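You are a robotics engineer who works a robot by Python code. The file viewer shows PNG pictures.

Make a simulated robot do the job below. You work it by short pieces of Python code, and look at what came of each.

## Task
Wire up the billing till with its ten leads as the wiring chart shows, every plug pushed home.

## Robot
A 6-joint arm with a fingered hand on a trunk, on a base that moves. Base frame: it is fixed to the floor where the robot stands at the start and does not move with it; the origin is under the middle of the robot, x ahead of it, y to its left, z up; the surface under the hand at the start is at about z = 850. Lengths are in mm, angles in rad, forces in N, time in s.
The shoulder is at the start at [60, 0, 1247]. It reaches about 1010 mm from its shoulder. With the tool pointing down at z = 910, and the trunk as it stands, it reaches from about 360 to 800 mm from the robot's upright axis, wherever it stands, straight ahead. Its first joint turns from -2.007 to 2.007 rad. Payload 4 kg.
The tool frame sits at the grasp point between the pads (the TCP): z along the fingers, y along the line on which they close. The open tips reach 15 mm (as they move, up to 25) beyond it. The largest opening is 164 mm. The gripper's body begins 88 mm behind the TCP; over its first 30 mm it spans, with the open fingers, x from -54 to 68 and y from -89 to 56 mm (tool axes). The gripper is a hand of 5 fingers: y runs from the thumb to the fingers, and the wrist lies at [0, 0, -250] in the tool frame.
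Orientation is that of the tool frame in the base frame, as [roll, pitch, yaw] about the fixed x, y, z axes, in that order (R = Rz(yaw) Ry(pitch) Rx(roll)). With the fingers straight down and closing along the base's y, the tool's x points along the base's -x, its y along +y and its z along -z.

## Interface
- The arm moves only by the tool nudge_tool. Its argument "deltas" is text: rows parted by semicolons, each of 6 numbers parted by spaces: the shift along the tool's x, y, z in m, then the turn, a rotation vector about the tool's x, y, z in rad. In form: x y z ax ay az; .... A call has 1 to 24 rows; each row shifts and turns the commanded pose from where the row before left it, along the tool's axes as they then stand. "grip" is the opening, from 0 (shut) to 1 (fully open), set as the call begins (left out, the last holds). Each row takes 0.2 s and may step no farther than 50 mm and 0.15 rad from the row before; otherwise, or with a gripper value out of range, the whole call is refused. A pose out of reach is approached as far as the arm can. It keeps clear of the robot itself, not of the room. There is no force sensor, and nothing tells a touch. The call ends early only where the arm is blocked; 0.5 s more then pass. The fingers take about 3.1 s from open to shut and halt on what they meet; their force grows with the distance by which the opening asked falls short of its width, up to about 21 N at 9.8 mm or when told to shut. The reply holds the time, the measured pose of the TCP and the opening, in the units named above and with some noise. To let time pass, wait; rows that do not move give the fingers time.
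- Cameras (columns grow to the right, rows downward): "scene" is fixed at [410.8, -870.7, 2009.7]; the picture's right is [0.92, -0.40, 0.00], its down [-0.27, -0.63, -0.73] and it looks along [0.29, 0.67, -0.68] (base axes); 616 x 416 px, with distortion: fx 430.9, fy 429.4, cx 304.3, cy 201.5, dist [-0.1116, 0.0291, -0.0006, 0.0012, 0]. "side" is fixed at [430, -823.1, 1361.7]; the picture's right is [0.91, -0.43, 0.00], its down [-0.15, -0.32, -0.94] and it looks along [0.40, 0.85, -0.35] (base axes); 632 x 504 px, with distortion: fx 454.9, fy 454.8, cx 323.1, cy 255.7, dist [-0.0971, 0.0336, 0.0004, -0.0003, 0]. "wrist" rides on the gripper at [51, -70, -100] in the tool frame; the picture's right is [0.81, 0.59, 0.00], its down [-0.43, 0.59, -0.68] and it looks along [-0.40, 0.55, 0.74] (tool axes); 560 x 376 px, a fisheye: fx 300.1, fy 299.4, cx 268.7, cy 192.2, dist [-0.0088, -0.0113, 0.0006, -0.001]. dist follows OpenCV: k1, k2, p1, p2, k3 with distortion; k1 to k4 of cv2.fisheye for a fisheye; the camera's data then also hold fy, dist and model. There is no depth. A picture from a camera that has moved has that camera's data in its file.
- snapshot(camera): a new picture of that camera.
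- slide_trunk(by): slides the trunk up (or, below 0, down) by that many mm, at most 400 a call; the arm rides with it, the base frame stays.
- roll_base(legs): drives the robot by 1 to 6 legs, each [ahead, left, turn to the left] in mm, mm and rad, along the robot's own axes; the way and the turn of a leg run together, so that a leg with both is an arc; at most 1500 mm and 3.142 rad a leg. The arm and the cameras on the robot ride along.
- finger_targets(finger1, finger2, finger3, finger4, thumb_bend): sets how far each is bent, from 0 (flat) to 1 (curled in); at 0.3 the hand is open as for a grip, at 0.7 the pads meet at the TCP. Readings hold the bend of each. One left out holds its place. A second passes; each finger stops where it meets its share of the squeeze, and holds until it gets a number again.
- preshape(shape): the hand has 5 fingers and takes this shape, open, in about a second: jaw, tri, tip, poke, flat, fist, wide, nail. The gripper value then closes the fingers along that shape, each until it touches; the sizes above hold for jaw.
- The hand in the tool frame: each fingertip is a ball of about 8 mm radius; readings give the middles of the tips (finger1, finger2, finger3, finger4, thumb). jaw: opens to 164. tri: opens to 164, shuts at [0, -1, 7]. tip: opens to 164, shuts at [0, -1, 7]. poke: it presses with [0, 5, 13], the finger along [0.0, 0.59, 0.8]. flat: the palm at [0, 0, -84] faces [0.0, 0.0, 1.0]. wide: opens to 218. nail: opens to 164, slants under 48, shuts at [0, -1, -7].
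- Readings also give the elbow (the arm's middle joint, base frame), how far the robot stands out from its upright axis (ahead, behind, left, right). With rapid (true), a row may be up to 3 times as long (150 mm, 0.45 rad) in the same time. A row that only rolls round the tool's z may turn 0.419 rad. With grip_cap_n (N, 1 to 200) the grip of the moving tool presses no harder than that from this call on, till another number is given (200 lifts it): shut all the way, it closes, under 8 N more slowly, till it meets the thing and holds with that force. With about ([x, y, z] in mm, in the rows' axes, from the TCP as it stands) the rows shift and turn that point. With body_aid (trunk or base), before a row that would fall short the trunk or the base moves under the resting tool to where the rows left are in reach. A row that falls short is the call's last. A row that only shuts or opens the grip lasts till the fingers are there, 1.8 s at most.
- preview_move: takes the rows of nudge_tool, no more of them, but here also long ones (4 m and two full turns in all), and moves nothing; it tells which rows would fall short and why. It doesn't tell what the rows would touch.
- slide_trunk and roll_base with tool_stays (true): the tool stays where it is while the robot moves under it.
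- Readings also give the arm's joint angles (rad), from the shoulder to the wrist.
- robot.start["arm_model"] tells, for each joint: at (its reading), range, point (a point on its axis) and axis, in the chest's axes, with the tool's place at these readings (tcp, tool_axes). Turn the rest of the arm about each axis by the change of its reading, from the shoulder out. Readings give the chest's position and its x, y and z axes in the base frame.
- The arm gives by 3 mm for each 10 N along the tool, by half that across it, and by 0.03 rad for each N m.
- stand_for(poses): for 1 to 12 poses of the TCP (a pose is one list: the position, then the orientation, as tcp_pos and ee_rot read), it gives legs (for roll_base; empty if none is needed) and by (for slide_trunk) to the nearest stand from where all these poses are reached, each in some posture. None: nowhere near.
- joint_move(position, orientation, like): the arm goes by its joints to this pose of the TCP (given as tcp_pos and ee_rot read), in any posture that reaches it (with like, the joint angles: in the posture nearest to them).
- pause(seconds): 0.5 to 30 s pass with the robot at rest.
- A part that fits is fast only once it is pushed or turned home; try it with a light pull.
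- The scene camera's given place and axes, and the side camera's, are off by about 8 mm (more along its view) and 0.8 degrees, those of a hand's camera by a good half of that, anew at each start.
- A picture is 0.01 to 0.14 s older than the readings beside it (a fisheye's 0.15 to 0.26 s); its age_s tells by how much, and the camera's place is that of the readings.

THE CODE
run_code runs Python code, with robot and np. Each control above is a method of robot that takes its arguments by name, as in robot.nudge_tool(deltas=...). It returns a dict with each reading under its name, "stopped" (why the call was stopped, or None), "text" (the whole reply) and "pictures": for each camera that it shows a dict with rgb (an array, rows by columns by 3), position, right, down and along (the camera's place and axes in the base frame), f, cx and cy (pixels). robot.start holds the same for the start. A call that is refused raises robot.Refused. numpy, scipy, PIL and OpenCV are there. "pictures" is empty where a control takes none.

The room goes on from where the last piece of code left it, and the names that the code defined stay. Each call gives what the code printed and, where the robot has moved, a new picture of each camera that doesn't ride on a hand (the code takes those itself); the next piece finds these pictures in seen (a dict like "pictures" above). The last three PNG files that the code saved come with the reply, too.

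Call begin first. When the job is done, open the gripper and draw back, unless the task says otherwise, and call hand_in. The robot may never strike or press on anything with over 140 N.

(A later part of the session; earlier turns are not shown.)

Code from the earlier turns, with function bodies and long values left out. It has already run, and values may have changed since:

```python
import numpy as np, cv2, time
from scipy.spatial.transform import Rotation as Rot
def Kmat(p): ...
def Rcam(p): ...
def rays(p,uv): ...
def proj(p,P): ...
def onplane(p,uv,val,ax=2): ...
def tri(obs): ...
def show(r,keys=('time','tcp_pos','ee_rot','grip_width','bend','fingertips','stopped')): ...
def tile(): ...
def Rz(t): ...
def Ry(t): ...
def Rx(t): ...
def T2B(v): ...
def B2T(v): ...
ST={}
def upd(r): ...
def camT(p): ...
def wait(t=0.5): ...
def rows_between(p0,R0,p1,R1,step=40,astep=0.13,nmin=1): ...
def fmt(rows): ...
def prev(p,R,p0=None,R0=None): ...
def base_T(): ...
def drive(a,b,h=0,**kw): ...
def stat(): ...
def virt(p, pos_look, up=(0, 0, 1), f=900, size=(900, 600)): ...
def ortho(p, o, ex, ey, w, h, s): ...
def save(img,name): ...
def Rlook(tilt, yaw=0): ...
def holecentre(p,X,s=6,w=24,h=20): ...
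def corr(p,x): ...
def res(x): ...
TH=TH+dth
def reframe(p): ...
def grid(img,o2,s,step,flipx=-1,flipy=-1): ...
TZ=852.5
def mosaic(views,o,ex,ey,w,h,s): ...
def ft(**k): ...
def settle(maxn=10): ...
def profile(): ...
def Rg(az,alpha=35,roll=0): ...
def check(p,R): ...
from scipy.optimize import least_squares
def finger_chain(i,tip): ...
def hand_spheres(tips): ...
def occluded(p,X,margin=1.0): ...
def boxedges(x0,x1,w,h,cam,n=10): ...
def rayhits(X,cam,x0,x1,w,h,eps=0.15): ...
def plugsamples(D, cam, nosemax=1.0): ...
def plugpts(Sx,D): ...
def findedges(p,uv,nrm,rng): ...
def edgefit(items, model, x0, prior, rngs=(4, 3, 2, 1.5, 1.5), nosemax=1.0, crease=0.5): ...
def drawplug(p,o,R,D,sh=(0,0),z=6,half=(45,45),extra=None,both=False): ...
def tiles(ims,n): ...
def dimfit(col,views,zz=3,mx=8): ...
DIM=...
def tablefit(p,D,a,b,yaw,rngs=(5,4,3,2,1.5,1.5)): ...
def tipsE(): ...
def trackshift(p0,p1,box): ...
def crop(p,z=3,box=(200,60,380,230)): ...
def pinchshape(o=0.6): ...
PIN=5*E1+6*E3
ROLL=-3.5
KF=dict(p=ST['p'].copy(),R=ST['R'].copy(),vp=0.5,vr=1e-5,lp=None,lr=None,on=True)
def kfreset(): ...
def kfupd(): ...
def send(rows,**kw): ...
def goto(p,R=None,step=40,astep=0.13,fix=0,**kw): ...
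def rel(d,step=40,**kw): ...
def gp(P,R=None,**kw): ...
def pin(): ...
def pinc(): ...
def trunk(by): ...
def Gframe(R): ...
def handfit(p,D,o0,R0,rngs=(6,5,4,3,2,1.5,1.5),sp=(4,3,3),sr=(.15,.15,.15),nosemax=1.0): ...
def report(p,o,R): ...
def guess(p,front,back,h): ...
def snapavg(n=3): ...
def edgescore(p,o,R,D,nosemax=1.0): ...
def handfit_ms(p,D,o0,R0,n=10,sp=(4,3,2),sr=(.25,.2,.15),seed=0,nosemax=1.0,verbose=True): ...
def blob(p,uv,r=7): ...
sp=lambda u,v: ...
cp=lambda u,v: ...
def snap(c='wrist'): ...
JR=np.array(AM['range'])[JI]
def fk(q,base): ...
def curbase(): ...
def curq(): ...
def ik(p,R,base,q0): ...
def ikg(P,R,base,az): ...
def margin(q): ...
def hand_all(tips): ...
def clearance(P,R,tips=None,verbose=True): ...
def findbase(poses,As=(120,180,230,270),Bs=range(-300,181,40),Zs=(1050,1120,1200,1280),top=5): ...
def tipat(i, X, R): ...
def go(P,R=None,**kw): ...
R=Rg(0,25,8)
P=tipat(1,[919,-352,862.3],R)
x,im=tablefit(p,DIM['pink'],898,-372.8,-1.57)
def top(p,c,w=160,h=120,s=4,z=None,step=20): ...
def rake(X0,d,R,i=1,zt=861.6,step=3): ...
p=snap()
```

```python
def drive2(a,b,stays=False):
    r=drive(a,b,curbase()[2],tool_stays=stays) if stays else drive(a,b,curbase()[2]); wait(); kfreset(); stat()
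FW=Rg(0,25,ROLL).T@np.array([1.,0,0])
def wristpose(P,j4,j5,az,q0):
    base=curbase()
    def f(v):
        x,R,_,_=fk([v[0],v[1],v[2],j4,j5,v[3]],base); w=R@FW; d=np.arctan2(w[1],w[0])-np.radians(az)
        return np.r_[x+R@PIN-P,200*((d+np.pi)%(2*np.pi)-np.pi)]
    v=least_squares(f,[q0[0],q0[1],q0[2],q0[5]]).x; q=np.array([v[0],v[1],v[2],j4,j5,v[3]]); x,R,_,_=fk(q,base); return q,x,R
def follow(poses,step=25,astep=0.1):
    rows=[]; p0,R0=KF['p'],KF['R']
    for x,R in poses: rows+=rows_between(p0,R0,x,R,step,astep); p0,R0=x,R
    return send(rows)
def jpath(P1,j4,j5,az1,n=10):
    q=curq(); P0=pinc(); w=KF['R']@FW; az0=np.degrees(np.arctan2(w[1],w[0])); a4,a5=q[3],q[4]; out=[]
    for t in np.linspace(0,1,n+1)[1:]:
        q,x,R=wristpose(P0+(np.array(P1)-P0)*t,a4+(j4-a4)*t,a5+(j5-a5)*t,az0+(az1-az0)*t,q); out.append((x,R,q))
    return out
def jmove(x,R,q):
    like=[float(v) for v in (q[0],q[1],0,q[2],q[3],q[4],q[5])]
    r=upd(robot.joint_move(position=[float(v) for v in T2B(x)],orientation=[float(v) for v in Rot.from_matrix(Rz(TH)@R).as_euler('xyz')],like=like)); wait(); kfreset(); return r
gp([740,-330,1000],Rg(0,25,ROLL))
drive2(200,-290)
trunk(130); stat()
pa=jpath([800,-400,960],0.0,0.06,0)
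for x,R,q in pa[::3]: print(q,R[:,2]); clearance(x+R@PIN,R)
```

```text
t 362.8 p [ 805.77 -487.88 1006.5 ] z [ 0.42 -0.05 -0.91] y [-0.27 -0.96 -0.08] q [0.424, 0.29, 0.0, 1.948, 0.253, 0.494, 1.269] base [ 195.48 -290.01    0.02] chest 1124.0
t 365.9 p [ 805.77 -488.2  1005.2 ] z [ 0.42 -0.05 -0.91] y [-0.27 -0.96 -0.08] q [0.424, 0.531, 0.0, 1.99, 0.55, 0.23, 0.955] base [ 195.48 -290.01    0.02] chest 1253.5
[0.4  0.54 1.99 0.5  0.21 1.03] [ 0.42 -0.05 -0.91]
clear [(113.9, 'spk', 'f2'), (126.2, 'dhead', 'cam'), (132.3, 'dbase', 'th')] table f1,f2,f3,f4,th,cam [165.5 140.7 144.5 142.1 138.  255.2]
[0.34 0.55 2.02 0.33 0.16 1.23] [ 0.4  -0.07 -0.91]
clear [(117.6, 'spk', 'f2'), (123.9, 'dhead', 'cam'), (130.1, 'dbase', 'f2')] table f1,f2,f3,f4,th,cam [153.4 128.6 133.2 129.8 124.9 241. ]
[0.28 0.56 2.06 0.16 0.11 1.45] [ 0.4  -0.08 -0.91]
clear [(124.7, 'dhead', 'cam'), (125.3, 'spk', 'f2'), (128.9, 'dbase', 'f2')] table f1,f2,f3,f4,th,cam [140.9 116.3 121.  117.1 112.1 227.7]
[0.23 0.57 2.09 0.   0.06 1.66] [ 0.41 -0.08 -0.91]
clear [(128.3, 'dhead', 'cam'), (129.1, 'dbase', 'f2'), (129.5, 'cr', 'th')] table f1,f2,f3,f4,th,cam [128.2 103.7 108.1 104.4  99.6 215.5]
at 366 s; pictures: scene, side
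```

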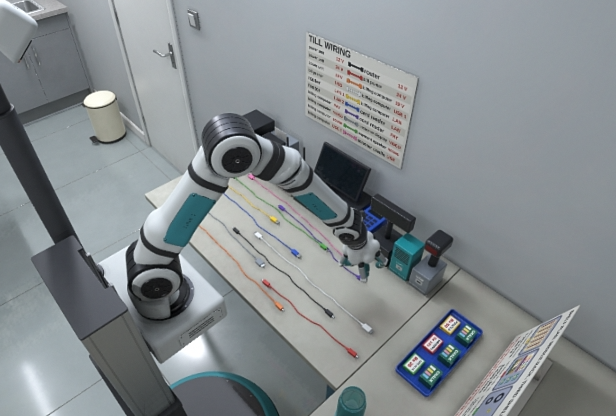

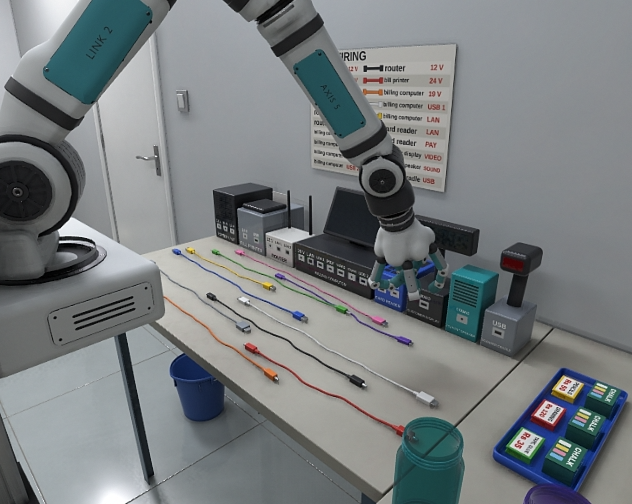

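```python
follow([(x,R) for x,R,q in pa]); stat()
q=curq(); q2,x2,R2=wristpose(pinc(),2.3,-0.10,0,q-np.array([0,0,0,0,0,2.3+q[3]*0])); print(q2,R2[:,2],Rot.from_matrix(R2.T@KF['R']).magnitude())
r=jmove(x2,R2,q2); stat()
Rp=Rg(-90,25,ROLL); Pp=np.array([862,-357,862.])
qp=ik(Pp-Rp@PIN,Rp,curbase(),[0,.7,1.6,2.6,-1,0.2]); print(qp)
qp=ik(Pp+[-30,0,60]-Rp@PIN,Rp,curbase(),qp); print(qp)
```

```text
t 369.0 p [ 791.68 -400.86  963.8 ] z [ 0.4  -0.08 -0.91] y [-0.28 -0.96 -0.04] q [0.234, 0.557, 0.0, 2.101, 0.115, 0.058, 1.536] base [ 195.48 -290.01    0.02] chest 1253.5
[ 0.19  0.57  2.08  2.3  -0.1  -0.64] [ 0.39 -0.14 -0.91] 0.06719168291956693
t 373.5 p [ 791.94 -400.74  964.3 ] z [ 0.39 -0.14 -0.91] y [-0.28 -0.96  0.03] q [0.197, 0.562, 0.0, 2.1, 2.225, -0.093, -0.562] base [ 195.48 -290.01    0.02] chest 1255.8
[-0.05  1.12  1.33  2.57 -0.88  0.79]
[-0.05  0.93  1.52  2.57 -0.88  0.79]
at 374 s; pictures: scene, side
```

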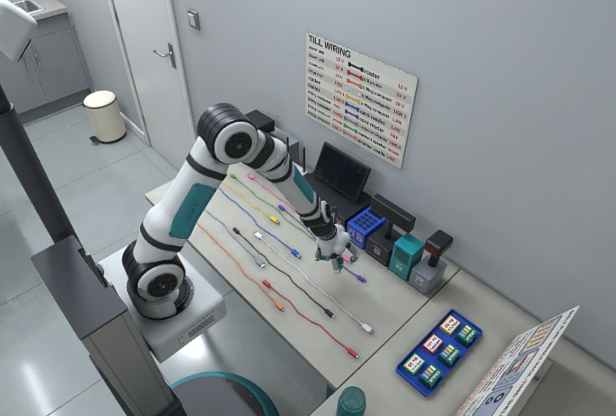

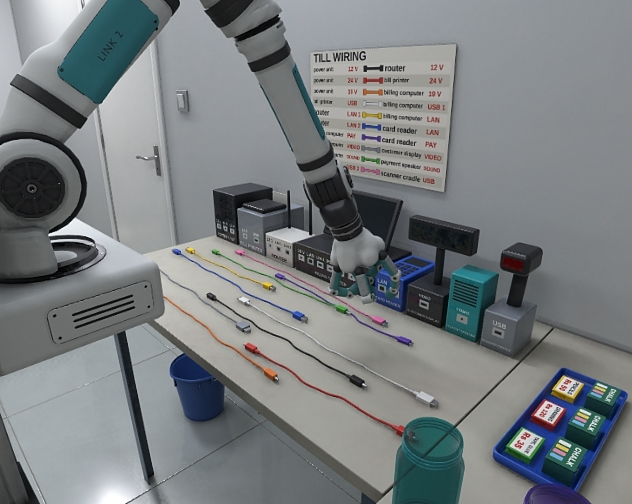

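```python
pa=jpath(Pp+[-30,0,60],2.57,-0.88,-90); follow([(x,R) for x,R,q in pa]); stat()
def thumb_for(W): return float(np.interp(W/2+6.3,[10,13,15.7,17,21,24.5],[.675,.66,.65,.64,.62,.60]))
def hover(col,a,b,az,back=17,h=16,alpha=25,rngs=(8,6,4,3,2,1.5,1.5)):
    D=DIM[col]; R=Rg(az,alpha,ROLL); G=Rz(np.radians(az)); P=np.array([a,b,861.5])+G@[-back-4,3,h]
    ft(finger2=0.615,thumb_bend=thumb_for(D[1]))
    if clearance(P,R)<1: raise RuntimeError('clear')
    go(P,R,fix=1); wait(); p=snap(); x,im=tablefit(p,D,a,b,np.radians(az),rngs=rngs)
    print('plug',x[:2],np.degrees(x[2]),'tips',tipsE()); return p,x,im
p,x,im=hover('pink',861.5,-373,-92)
save(np.hstack([im,crop(p,2.5,(180,30,400,210))]),'w.png'); stat()
```

```text
t 378.0 p [ 833.42 -348.71  925.1 ] z [-0.06 -0.42 -0.9 ] y [-0.96  0.28 -0.07] q [-0.052, 0.913, 0.0, 1.541, 2.567, -0.874, 0.791] base [ 195.48 -290.01    0.02] chest 1254.7
clear [(8.6, 'cr', 'th'), (16.5, 'comp', 'f4'), (19.5, 'dhead', 'cam')] table f1,f2,f3,f4,th,cam [ 45.2  19.2  24.   21.7  16.6 135.2]
plug [ 863.41 -369.45] -92.54254388510135 tips [  4.5  -15.78   5.1    8.03  24.8    6.7 ]
t 380.8 p [ 865.01 -344.71  879.7 ] z [-0.07 -0.42 -0.9 ] y [-0.95  0.31 -0.07] q [-0.054, 1.08, 0.0, 1.346, 2.585, -0.906, 0.801] base [ 195.48 -290.01    0.02] chest 1254.7
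at 381 s; pictures: scene, side, w.png
```

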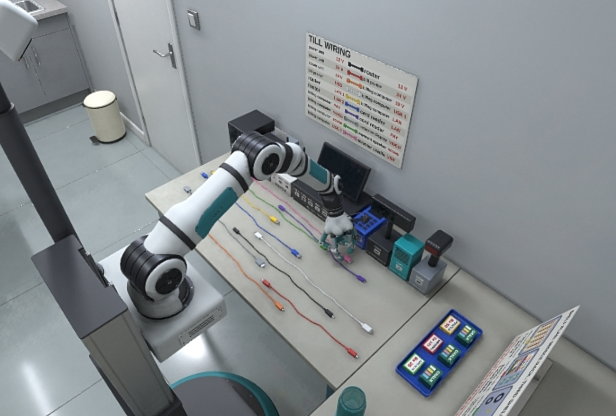

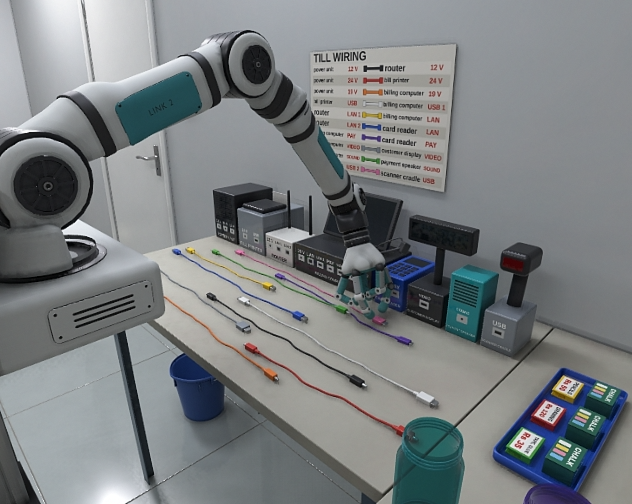

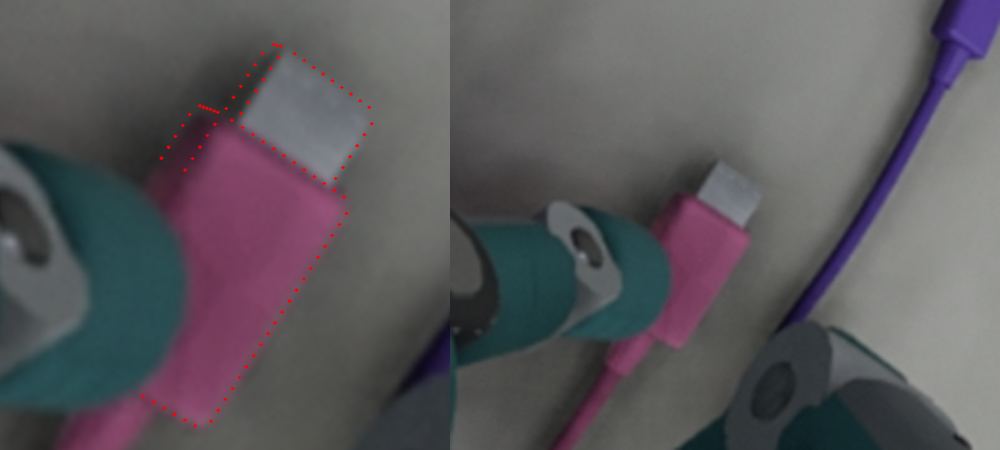

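```python
def tipsG():  # thumb and finger2 relative to the pinch centre, in the nominal grasp frame
    t=np.array(ST['r']['fingertips'])[[4,1]]-PIN; return t@Rg(0,25,ROLL).T
def touchdown(P,R,z0=863.5,zmin=855,dz=0.6):
    gp([P[0],P[1],z0+4],R,step=8); gp([P[0],P[1],z0],R); wait(); t0=tipsE(); z=z0
    while z>zmin:
        z-=dz; rel([0,0,-dz]); wait(); t=tipsE()
        if np.abs(t-t0).max()>0.3: break
    print('touch at',round(z,1),'read',pin()[2].round(1),t-t0); return z
def pick(col,x,back=16,up=1.6,alpha=25,f2=0.75,gap=3.0):
    D=DIM[col]; az=np.degrees(x[2]); R=Rg(az,alpha,ROLL); G=Rz(x[2]); tl=tipsG()[0,1]
    side=D[1]/2+8-tl   # lateral place of the pinch centre at which the thumb just touches
    P=np.array([x[0],x[1],0])+G@[-back,side+gap,0]; clearance(P+[0,0,861],R)
    gp([P[0],P[1],pinc()[2]],R)
    z=touchdown(P,R); rel([0,0,up]); rel(G@[0,-gap+0.3,0]); wait(); pa=snap()
    xa,im=tablefit(pa,D,*x,rngs=(4,3,2,1.5,1.5)); o=np.array([xa[0],xa[1],TZ+D[2]/2]); report(pa,o,Rz(xa[2]))
    return pa,xa
def closeup(f2=0.75,lift=20):
    ft(finger2=f2); wait(); pb=snap(); print(ST['r']['bend'],tipsE())
    rel([0,0,6],step=2); rel([0,0,lift-6],step=5); wait(); pc=snap(); print(ST['r']['bend'],tipsE()); return pb,pc
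pa_,xa=pick('pink',x)
pb,pc=closeup()
save(tiles([crop(q) for q in (pa_,pb,pc)],3),'w.png')
```

```text
clear [(6.2, 'cr', 'th'), (13.8, 'comp', 'f4'), (23.6, 'dhead', 'cam')] table f1,f2,f3,f4,th,cam [ 28.7   2.7   7.5   5.2   0.1 118.7]
touch at 859.9 read 860.3 [ 0.11  2.24 -2.4   0.    0.    0.  ]
front centre rel pinch (f,l,u) [16.87 -1.03 -6.07] roll,pitch(down+),yaw [-0.03  0.22  0.61]
[1.0, 0.69, 0.75, 0.76, 0.68] [  4.33 -13.31   2.1    0.41  11.7    6.  ]
[1.0, 0.72, 0.75, 0.76, 0.66] [  4.41 -14.23   4.7    1.28   5.78   2.1 ]
at 395 s; pictures: scene, side, w.png
```

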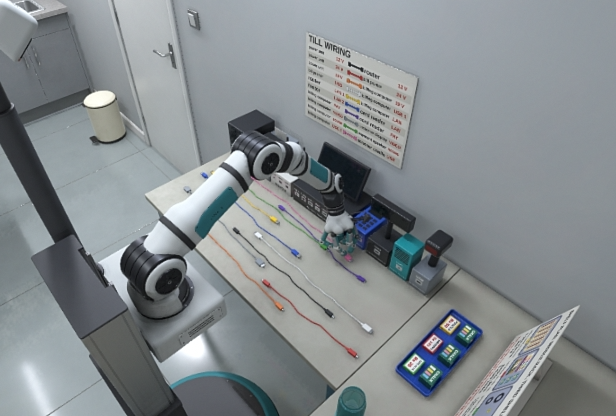

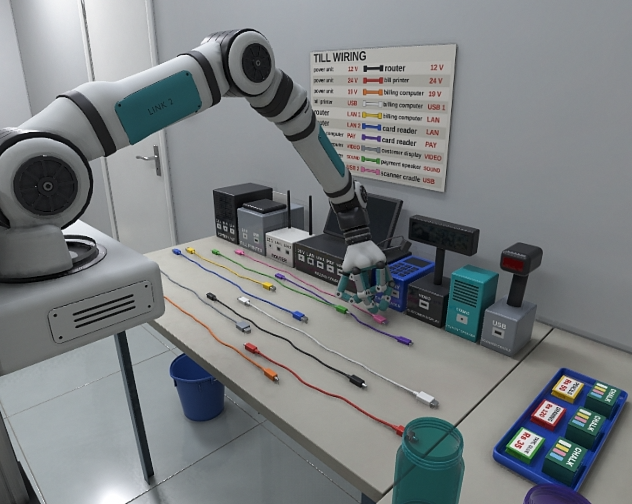

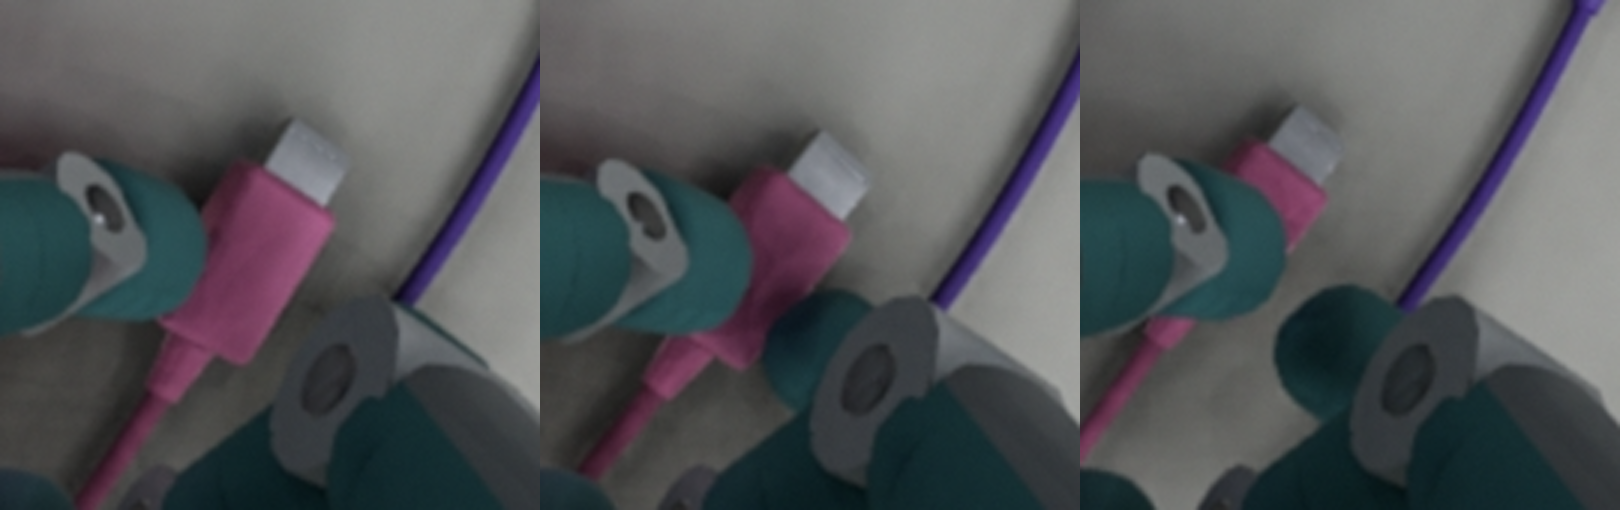

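```python
def bend_for(e2,thumb):
    return float(np.interp(e2,[10,13,15.7,17,21,24.5],[.675,.66,.65,.64,.62,.60])) if thumb else float(np.interp(e2,[8.6,12,13.1,15.2,17.6,20,23.6,27],[.70,.68,.67,.66,.65,.64,.62,.60]))
def hover(col,a,b,az,back=16,h=16,alpha=25,rngs=(8,6,4,3,2,1.5,1.5),gap=2.2):
    D=DIM[col]; R=Rg(az,alpha,ROLL); G=Rz(np.radians(az)); P=np.array([a,b,861.5])+G@[-back-4,3,h]
    e=D[1]/2+8+gap
    ft(finger2=0.59,thumb_bend=0.59); ft(finger2=bend_for(e,0),thumb_bend=bend_for(e,1))
    if clearance(P,R)<1: raise RuntimeError('clear')
    go(P,R,fix=1); wait(); p=snap(); x,im=tablefit(p,D,a,b,np.radians(az),rngs=rngs)
    print('plug',x[:2],np.degrees(x[2]),'tips',tipsE(),tipsG().ravel()); return p,x,im
def pick(col,x,back=16,up=-1.0,alpha=25):
    D=DIM[col]; az=np.degrees(x[2]); R=Rg(az,alpha,ROLL); G=Rz(x[2]); mid=tipsG()[:,1].mean()
    P=np.array([x[0],x[1],0])+G@[-back,-mid,0]; clearance(P+[0,0,861],R)
    gp([P[0],P[1],pinc()[2]],R)
    z=touchdown(P,R); rel([0,0,up]); wait(); pa=snap(); print(tipsE())
    xa,im=tablefit(pa,D,*x,rngs=(4,3,2,1.5,1.5)); o=np.array([xa[0],xa[1],TZ+D[2]/2]); report(pa,o,Rz(xa[2]))
    return pa,xa
p,x,im=hover('pink',xa[0],xa[1],np.degrees(xa[2]))
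pa_,xa=pick('pink',x,up=-1.5)
pb,pc=closeup()
save(tiles([crop(q) for q in (pa_,pb,pc)],3),'w.png')
```

```text
clear [(3.0, 'cr', 'th'), (13.6, 'comp', 'f4'), (17.2, 'dhead', 'cam')] table f1,f2,f3,f4,th,cam [ 45.2  17.7  24.   21.7  17.4 135.2]
plug [ 869.17 -367.41] -98.86368206197876 tips [  6.18 -19.34   4.8    6.47  19.56   7.2 ] [  0.56  19.4    0.4    1.84 -19.55   0.73]
clear [(-1.4, 'cr', 'th'), (4.1, 'comp', 'f4'), (20.4, 'dbase', 'th')] table f1,f2,f3,f4,th,cam [ 28.7   1.2   7.5   5.2   0.9 118.7]
touch at 862.9 read 862.3 [-1.1   1.12 -4.4   0.    0.    0.  ]
[  4.83 -14.2   -1.2    6.47  19.56   7.2 ]
front centre rel pinch (f,l,u) [15.84  0.6  -5.14] roll,pitch(down+),yaw [-0.27 -0.36 -0.16]
[1.0, 0.73, 0.75, 0.76, 0.64] [  4.11 -12.33  -2.2    0.68   2.43   1.8 ]
[1.0, 0.75, 0.75, 0.76, 0.64] [  4.56 -15.34  -2.5   -0.51  -0.69   0.1 ]
at 407 s; pictures: scene, side, w.png
```

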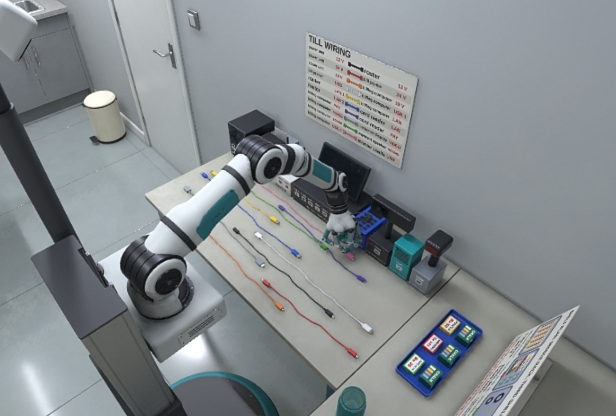

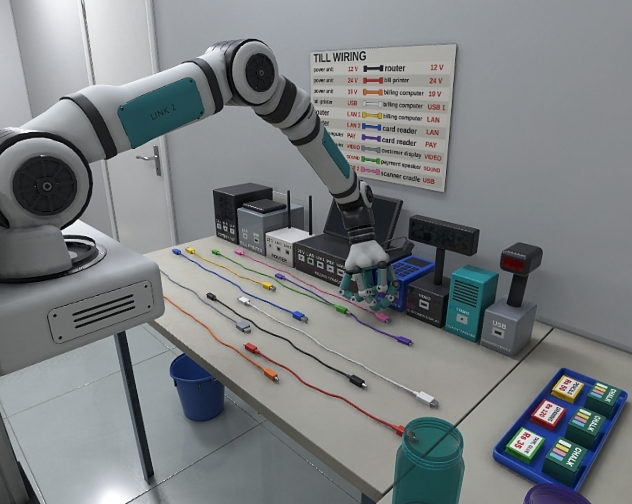

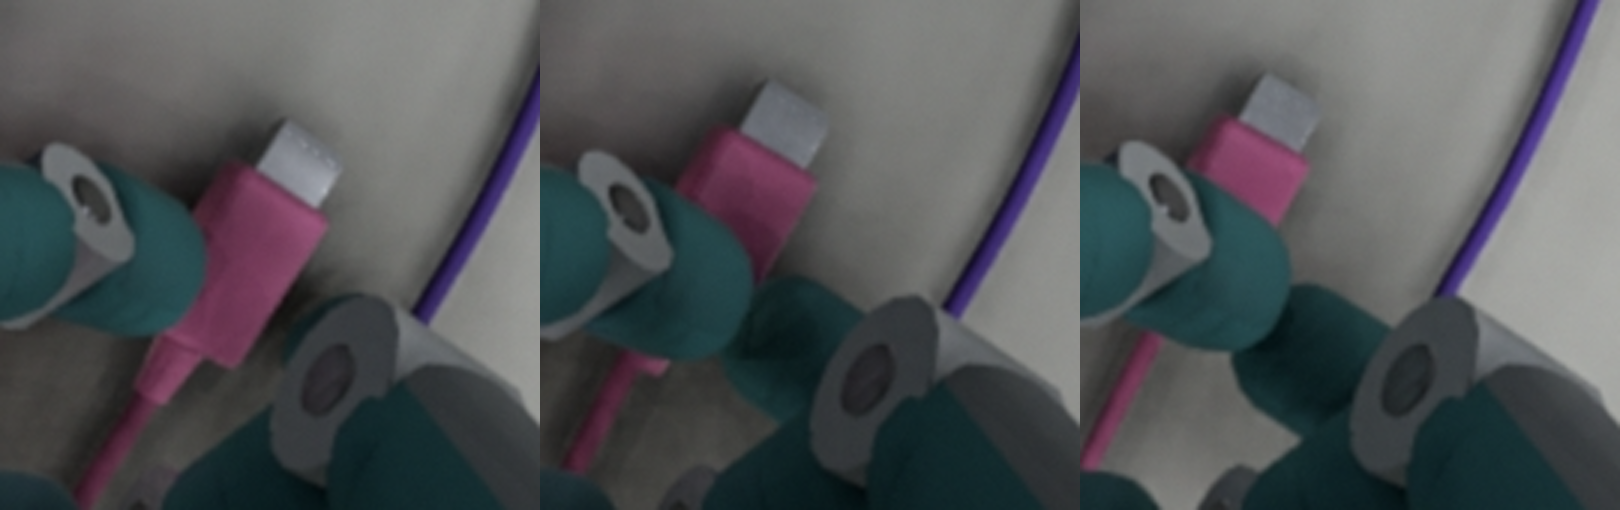

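```python
rel([-15,0,15]); ft(finger2=0.58,thumb_bend=0.58); settle(); print(tipsE())
go([835,-400,905],Rg(-90,25,ROLL)); wait(); p=snap()
save(top(p,(860,-420),220,170),'w.png')
```

```text
[  9.43 -29.01   4.8   12.27  33.11   5.6 ]
at 413 s; pictures: scene, side, w.png
```

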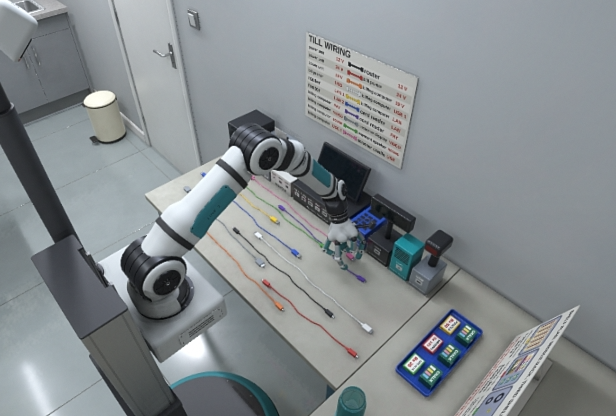

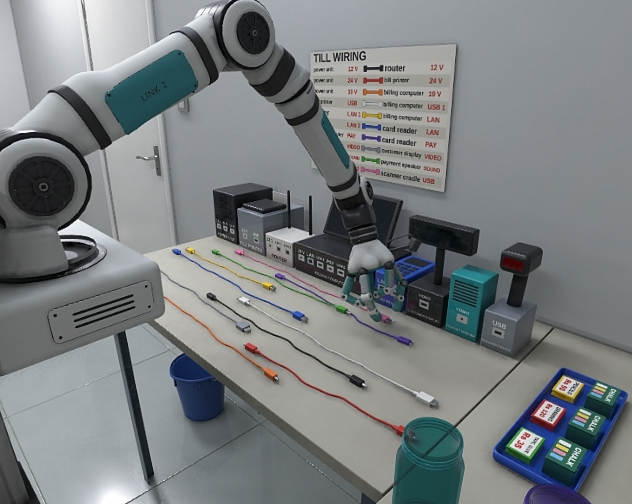

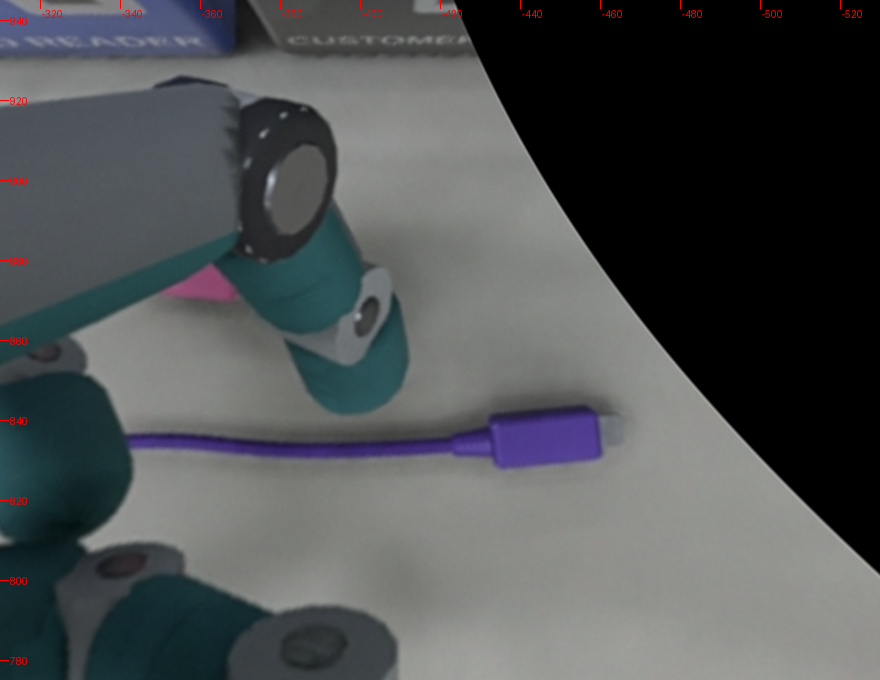

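```python
def touchdown(P,R,z0=863.0,zmin=855,dz=0.6):
    if clearance([P[0],P[1],860],R,verbose=False)<3: raise RuntimeError('clear')
    gp([P[0],P[1],z0+4],R,step=8); gp([P[0],P[1],z0],R); wait(); t0=tipsE(); z=z0
    while z>zmin:
        z-=dz; rel([0,0,-dz]); wait(); t=tipsE()
        if np.abs(t-t0).max()>0.3: break
    print('touch at',round(z,1),'read',pin()[2].round(1),t-t0); return z
p,x,im=hover('purple',837,-460,-86)
pa_,xa=pick('purple',x,up=-1.5)
pb,pc=closeup(0.77)
save(tiles([crop(q) for q in (pa_,pb,pc)],3),'w.png')
```

```text
clear [(32.9, 'spk', 'cam'), (36.0, 'dbase', 'th'), (44.4, 'dhead', 'cam')] table f1,f2,f3,f4,th,cam [ 45.2  18.2  24.   21.9  16.5 135.2]
plug [ 836.37 -461.5 ] -84.63351904809842 tips [  5.72 -17.28   3.8    5.57  17.79   5.1 ] [ -0.28  17.39   1.24   0.14 -17.7    2.14]
clear [(31.0, 'spk', 'cam'), (37.6, 'dbase', 'th'), (51.2, 'dhead', 'cam')] table f1,f2,f3,f4,th,cam [ 28.7   2.6   7.5   5.4   1.7 118.7]
touch at 858.8 read 859.2 [-0.84  1.94  0.6   0.    0.    0.  ]
[  3.73 -13.09   0.7    6.54  16.11   6.7 ]
front centre rel pinch (f,l,u) [14.96  0.31 -3.77] roll,pitch(down+),yaw [ 0.21 -0.04  0.3 ]
[1.0, 0.7, 0.75, 0.76, 0.64] [  4.29 -13.54   0.1    1.85  10.49   3.5 ]
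[1.0, 0.71, 0.75, 0.76, 0.66] [  2.61 -10.3    0.1   -2.15   8.87   3.2 ]
at 431 s; pictures: scene, side, w.png
```

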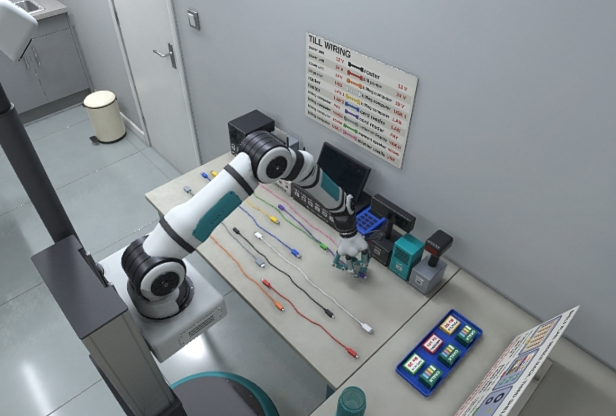

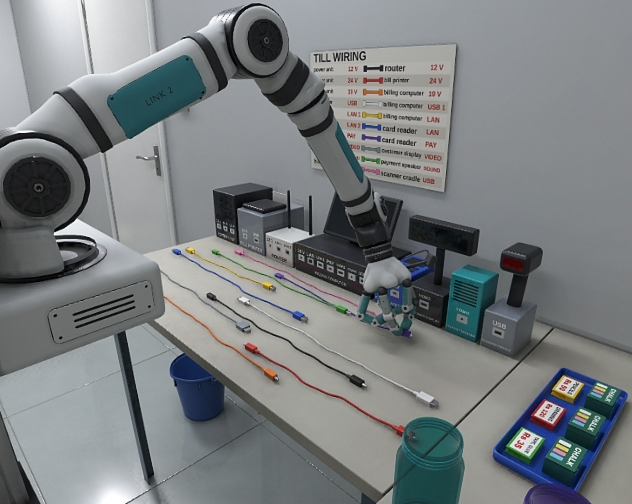

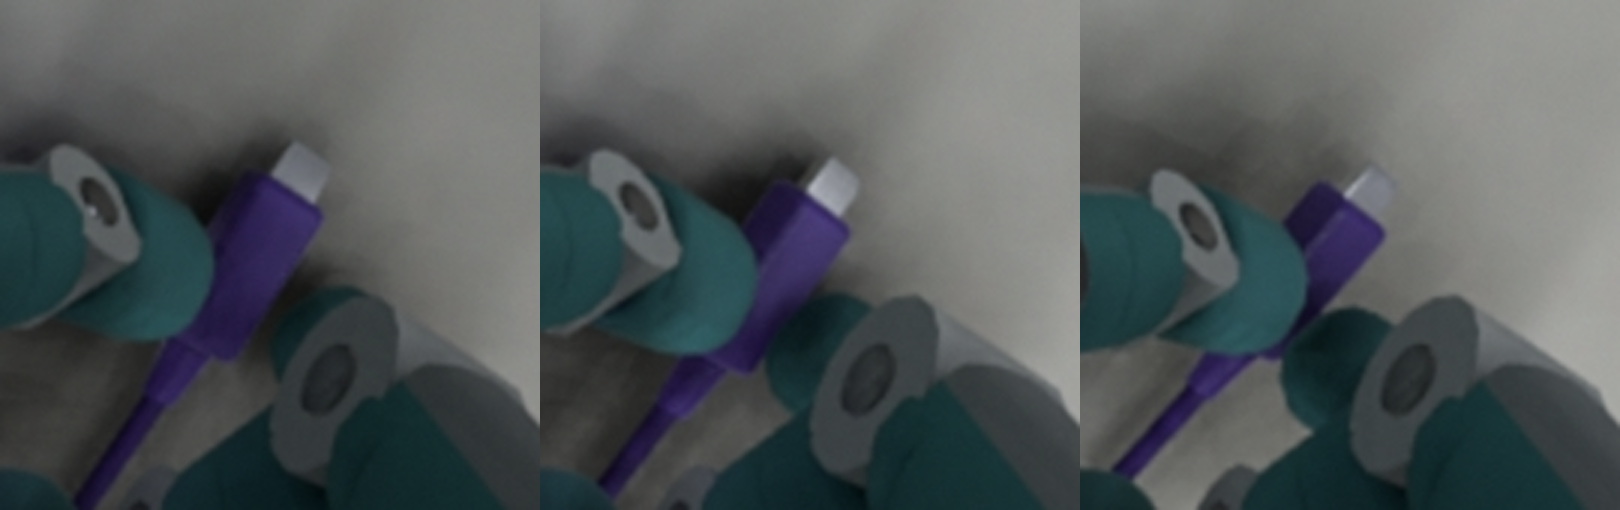

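```python
p1=snapavg(2); rel([0,0,10],step=3); wait(); p2=snap(); print(tipsE())
q=snap('side'); c=proj(q,pin())[0].astype(int)
save(np.hstack([crop(p1,4,(230,80,360,220)),crop(p2,4,(230,80,360,220)),crop(q,8,(c[0]-35,c[1]-35,c[0]+35,c[1]+35))]),'w.png')
```

```text
[  3.67 -11.63   1.7   -1.72   6.59   1.6 ]
at 433 s; pictures: scene, side, w.png
```

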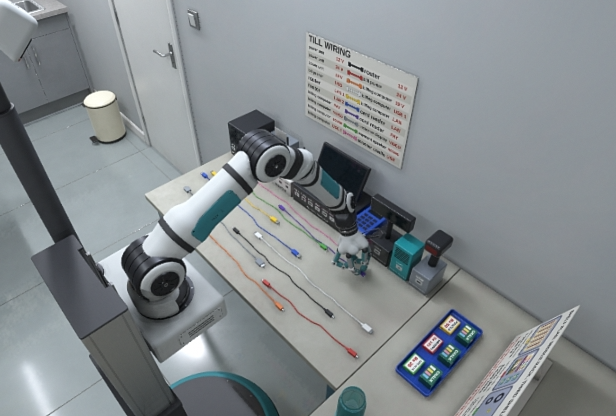

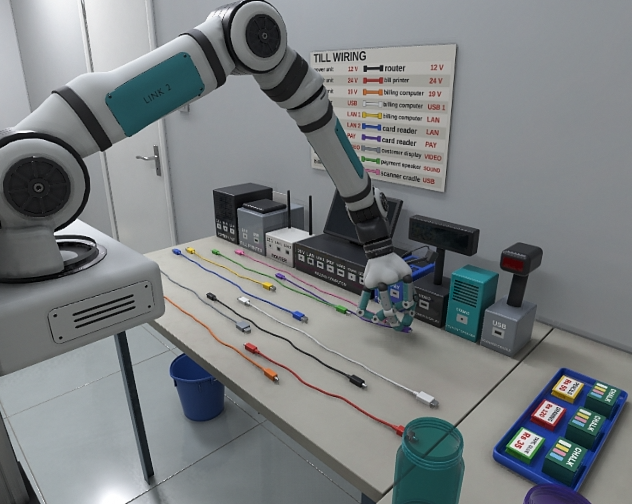

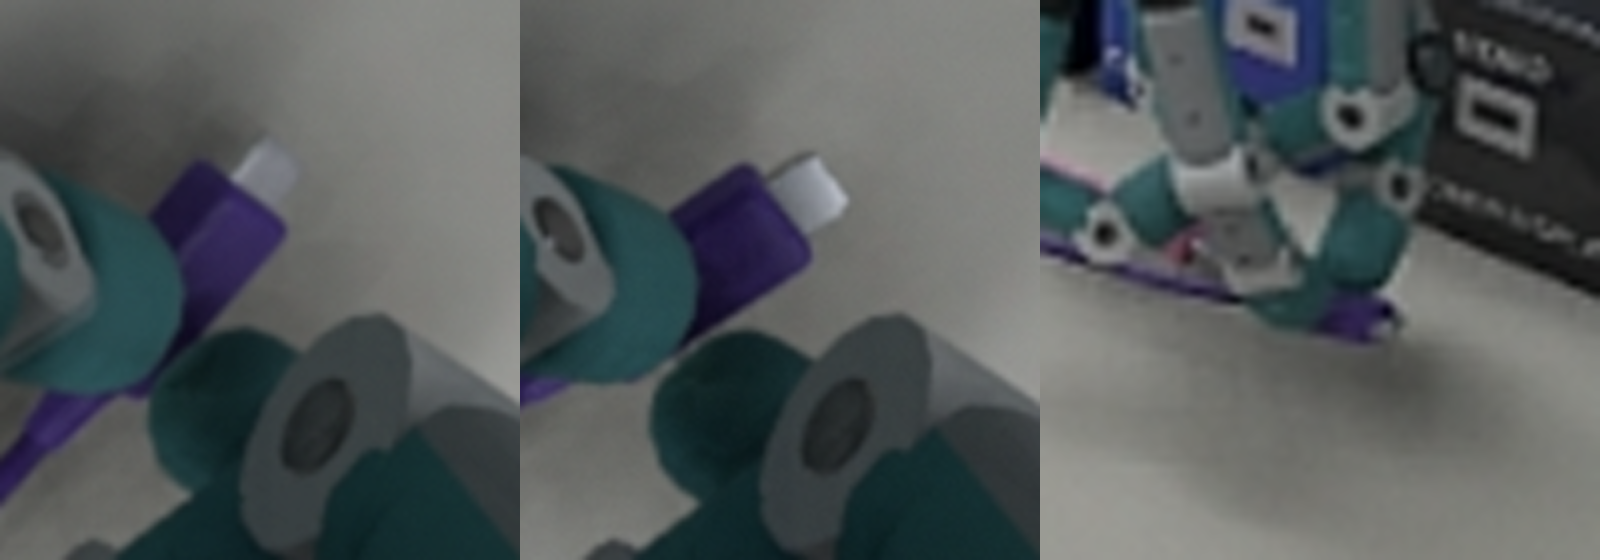

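```python
rel([0,0,-20],step=5); wait(); p1=snap(); print(pin())
ft(finger2=0.62); ft(finger2=0.58,thumb_bend=0.58); settle(); rel([0,0,12]); wait(); p2=snap()
save(np.hstack([crop(p1),crop(p2)]),'w.png')
```

```text
[ 836.68 -445.62  867.47]
at 439 s; pictures: scene, side, w.png
```

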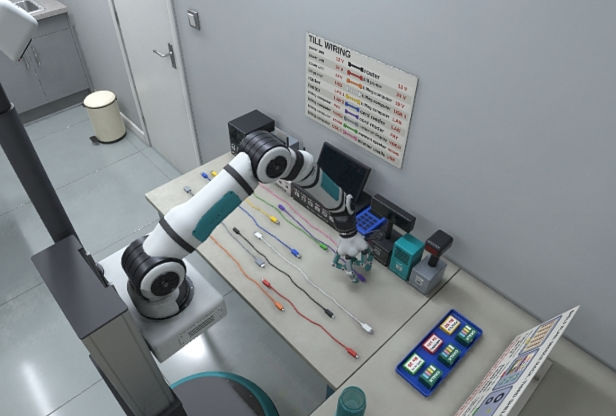

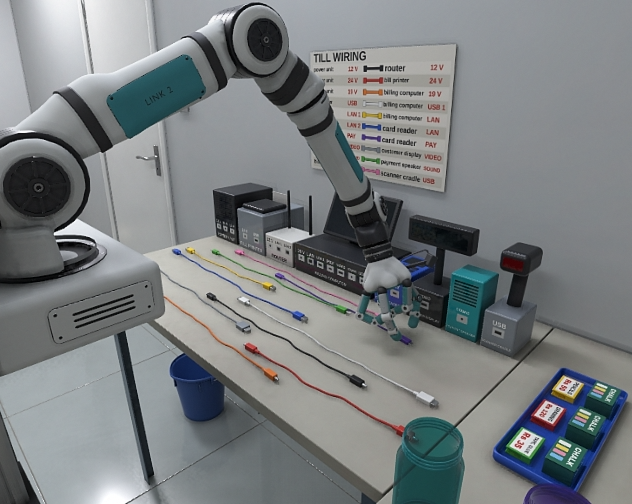

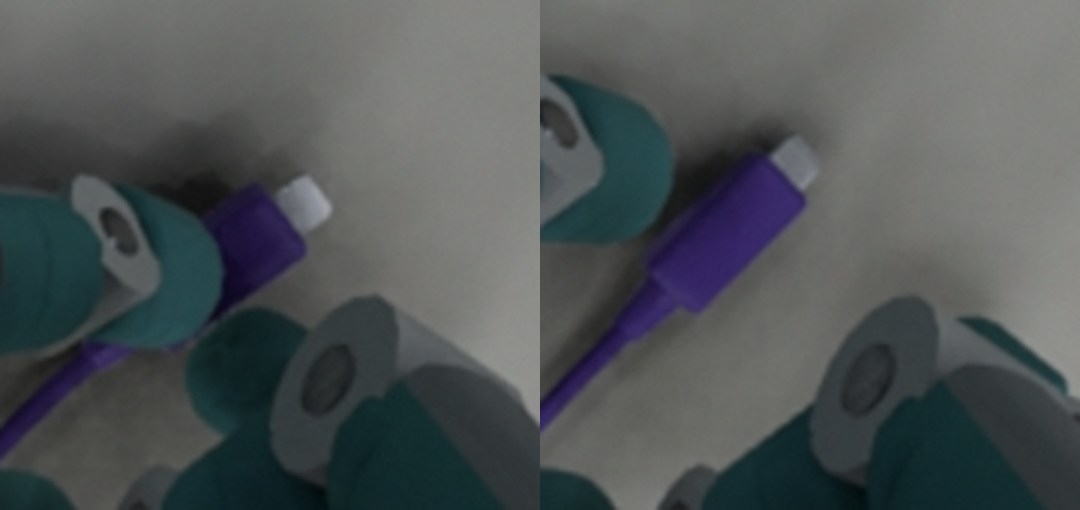

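```python
def probe(i,X,R,z0=866,dz=0.5):
    ts=[]
    b=ST['r']['bend']
    P=tipat(i,[X[0],X[1],z0],R); assert clearance(P-[0,0,8],R,verbose=False)>5
    go(P+[0,0,25],R,fix=1); gp(P,R,step=6); wait(); t0=np.array(ST['r']['fingertips']); z=z0; offs=[]
    while z>855:
        z-=dz; rel([0,0,-dz]); wait(); t=np.array(ST['r']['fingertips']); offs.append((ST['p']+ST['R']@t0[i])[2]-z)
        if np.abs(t-t0).max()>0.05: break
    print('tip',t0[i],'touch',round(z+np.mean(offs),1),'changed',np.abs(t-t0).max(1)>0.05); rel([0,0,25])
rel([0,0,30]); X=(810,-540)
ft(finger2=0.5,thumb_bend=0.36); settle(); probe(4,X,Rg(-90,0,-5))
ft(thumb_bend=0.55); settle(); probe(4,X,Rg(-90,0,-5))
ft(thumb_bend=0.65); settle(); probe(4,X,Rg(-90,0,-7))
probe(4,X,Rg(-90,0,-25)); probe(4,X,Rg(-90,25,-7))
```

```text
would fall short: row 1 (row 1: joint 4 at its end (1 is at the shoulder); short by 29.0 mm and 0.157 rad; no clear posture reaches the last pose from here; it does with the base 100.0 mm ahead and 0.0 to the left; it does with the tool turned by [0.0, -0.262, 0.0] rad about the base axes; with body_aid the robot looks for a place from which the rows are in reach)
fingertips at the last pose, as now bent (base frame): [[864.0, -220.0, 951.0], [827.0, -272.0, 901.0], [847.0, -225.0, 936.0], [877.0, -215.0, 935.0], [944.0, -240.0, 891.0]]
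Traceback (most recent call last):
  File "code51", line 12, in <module>
    ft(finger2=0.5,thumb_bend=0.36); settle(); probe(4,X,Rg(-90,0,-5))
                                               ~~~~~^^^^^^^^^^^^^^^^^^
  File "code51", line 6, in probe
    go(P+[0,0,25],R,fix=1); gp(P,R,step=6); wait(); t0=np.array(ST['r']['fingertips']); z=z0; offs=[]
    ~~^^^^^^^^^^^^^^^^^^^^
  File "code39", line 6, in go
    if not check(np.array(P,float)-R@PIN,R): raise RuntimeError('reach')
                                             ^^^^^^^^^^^^^^^^^^^^^^^^^^^
RuntimeError: reach
at 442 s; pictures: scene, side
```

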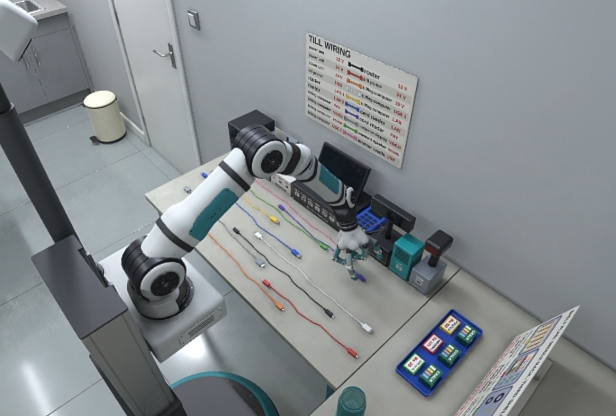

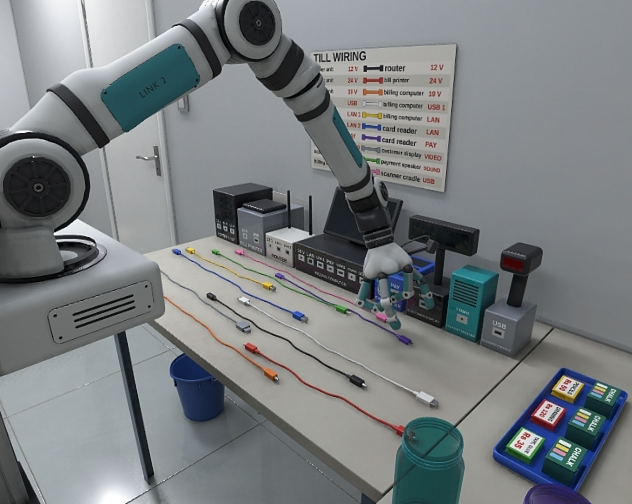

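```python
def pathok(pa,tab=5):
    for x,R,q in pa:
        if clearance(x+R@PIN,R,verbose=False)<8 or (q<JR[:,0]+.02).any() or (q>JR[:,1]-.02).any(): print('bad',q,x); return False
    return True
def unflip(P,az=0):
    pa=jpath(P,2.3,-0.09,az); assert pathok(pa); follow([(x,R) for x,R,q in pa]); wait()
    q=curq(); q2,x2,R2=wristpose(pinc(),0,0.09,az,q+np.array([0,0,0,0,0,q[3]])); jmove(x2,R2,q2); stat()
def flip(P,az=0):
    pa=jpath(P,0,0.07,az); assert pathok(pa); follow([(x,R) for x,R,q in pa]); wait()
    q=curq(); q2,x2,R2=wristpose(pinc(),2.3,-0.10,az,q-np.array([0,0,0,0,0,2.3-q[3]])); jmove(x2,R2,q2); stat()
unflip([780,-420,950])
go([780,-480,950],Rg(0,0,0)); stat()
X=(820,-540)
probe(4,X,Rg(0,0,-5))
ft(thumb_bend=0.55); settle(); probe(4,X,Rg(0,0,-5))
ft(thumb_bend=0.65); settle(); probe(4,X,Rg(0,0,-7))
probe(4,X,Rg(0,0,-22)); probe(4,X,Rg(0,22,-7)); stat()
```

```text
t 451.1 p [ 772.78 -419.79  954.8 ] z [ 0.36 -0.09 -0.93] y [-0.28 -0.96 -0.02] q [0.278, 0.567, 0.0, 2.112, 0.094, 0.08, 1.515] base [ 195.48 -290.01    0.02] chest 1254.5
t 452.3 p [ 776.98 -481.74  955.8 ] z [-0.01 -0.   -1.  ] y [-0.31 -0.95  0.  ] q [0.377, 0.731, 0.0, 1.716, -0.005, 0.702, 1.541] base [ 195.48 -290.01    0.02] chest 1254.5
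tip [  0.3 -77.6   6.2] touch 858.8 changed [False False False False  True]
tip [ -0.6 -35.2   5.2] touch 859.4 changed [False False False False  True]
tip [ -0.1 -15.8   4.4] touch 858.9 changed [False False False False  True]
tip [  1.2 -15.2   3.9] touch 858.5 changed [False False False False  True]
tip [ -0.2 -15.8   5.5] touch 859.2 changed [False False False False  True]
t 541.3 p [ 813.07 -553.99  887.9 ] z [ 0.38 -0.12 -0.92] y [-0.29 -0.96  0.01] q [0.496, 0.853, 0.0, 1.796, 0.62, 0.11, 0.789] base [ 195.48 -290.01    0.02] chest 1254.5
at 541 s; pictures: scene, side
```

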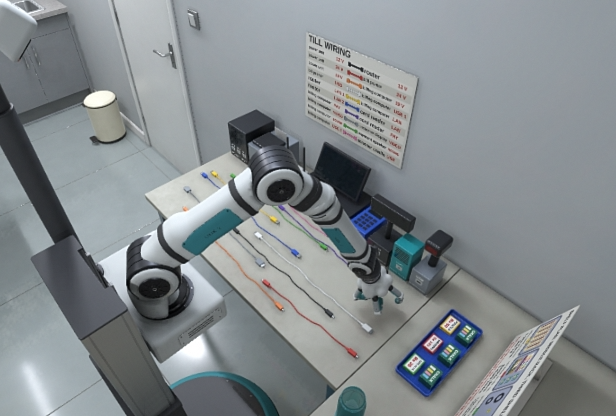

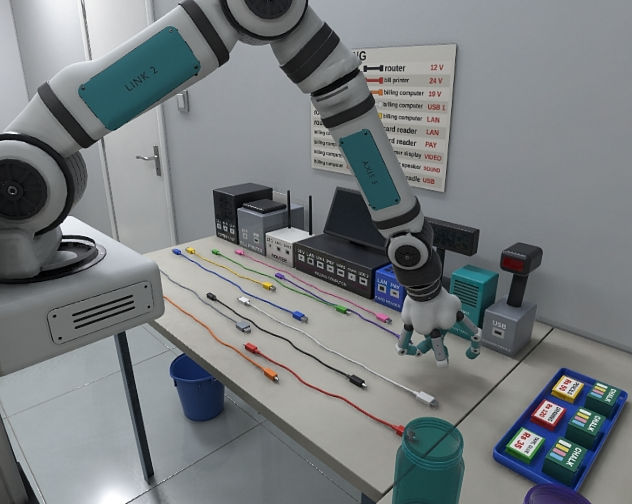

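```python
go([760,-400,950],Rg(10,10,0)); trunk(-100)
go([720,-150,950],Rg(88,25,ROLL)); stat()
p,x,im=hover('white',710.5,-48,90,gap=1.8)
save(np.hstack([im,crop(p,2.5,(180,30,400,210))]),'w.png')
```

```text
t 548.9 p [ 720.47 -158.72  951.3 ] z [ 0.07  0.41 -0.91] y [ 0.95 -0.32 -0.07] q [-0.033, 0.361, 0.0, 2.107, 0.7, 0.693, -0.152] base [ 195.48 -290.01    0.02] chest 1156.5
clear [(170.6, 'comp', 'f2'), (191.4, 'ro', 'f2'), (226.6, 'cr', 'f3')] table f1,f2,f3,f4,th,cam [ 45.2  17.8  24.   21.9  18.7 135.2]
plug [706.19 -50.4 ] 90.44363201847851 tips [  6.75 -19.15   3.6    5.84  19.88   7.1 ] [  0.57  19.29   1.74   1.23 -19.88   0.57]
at 553 s; pictures: scene, side, w.png
```

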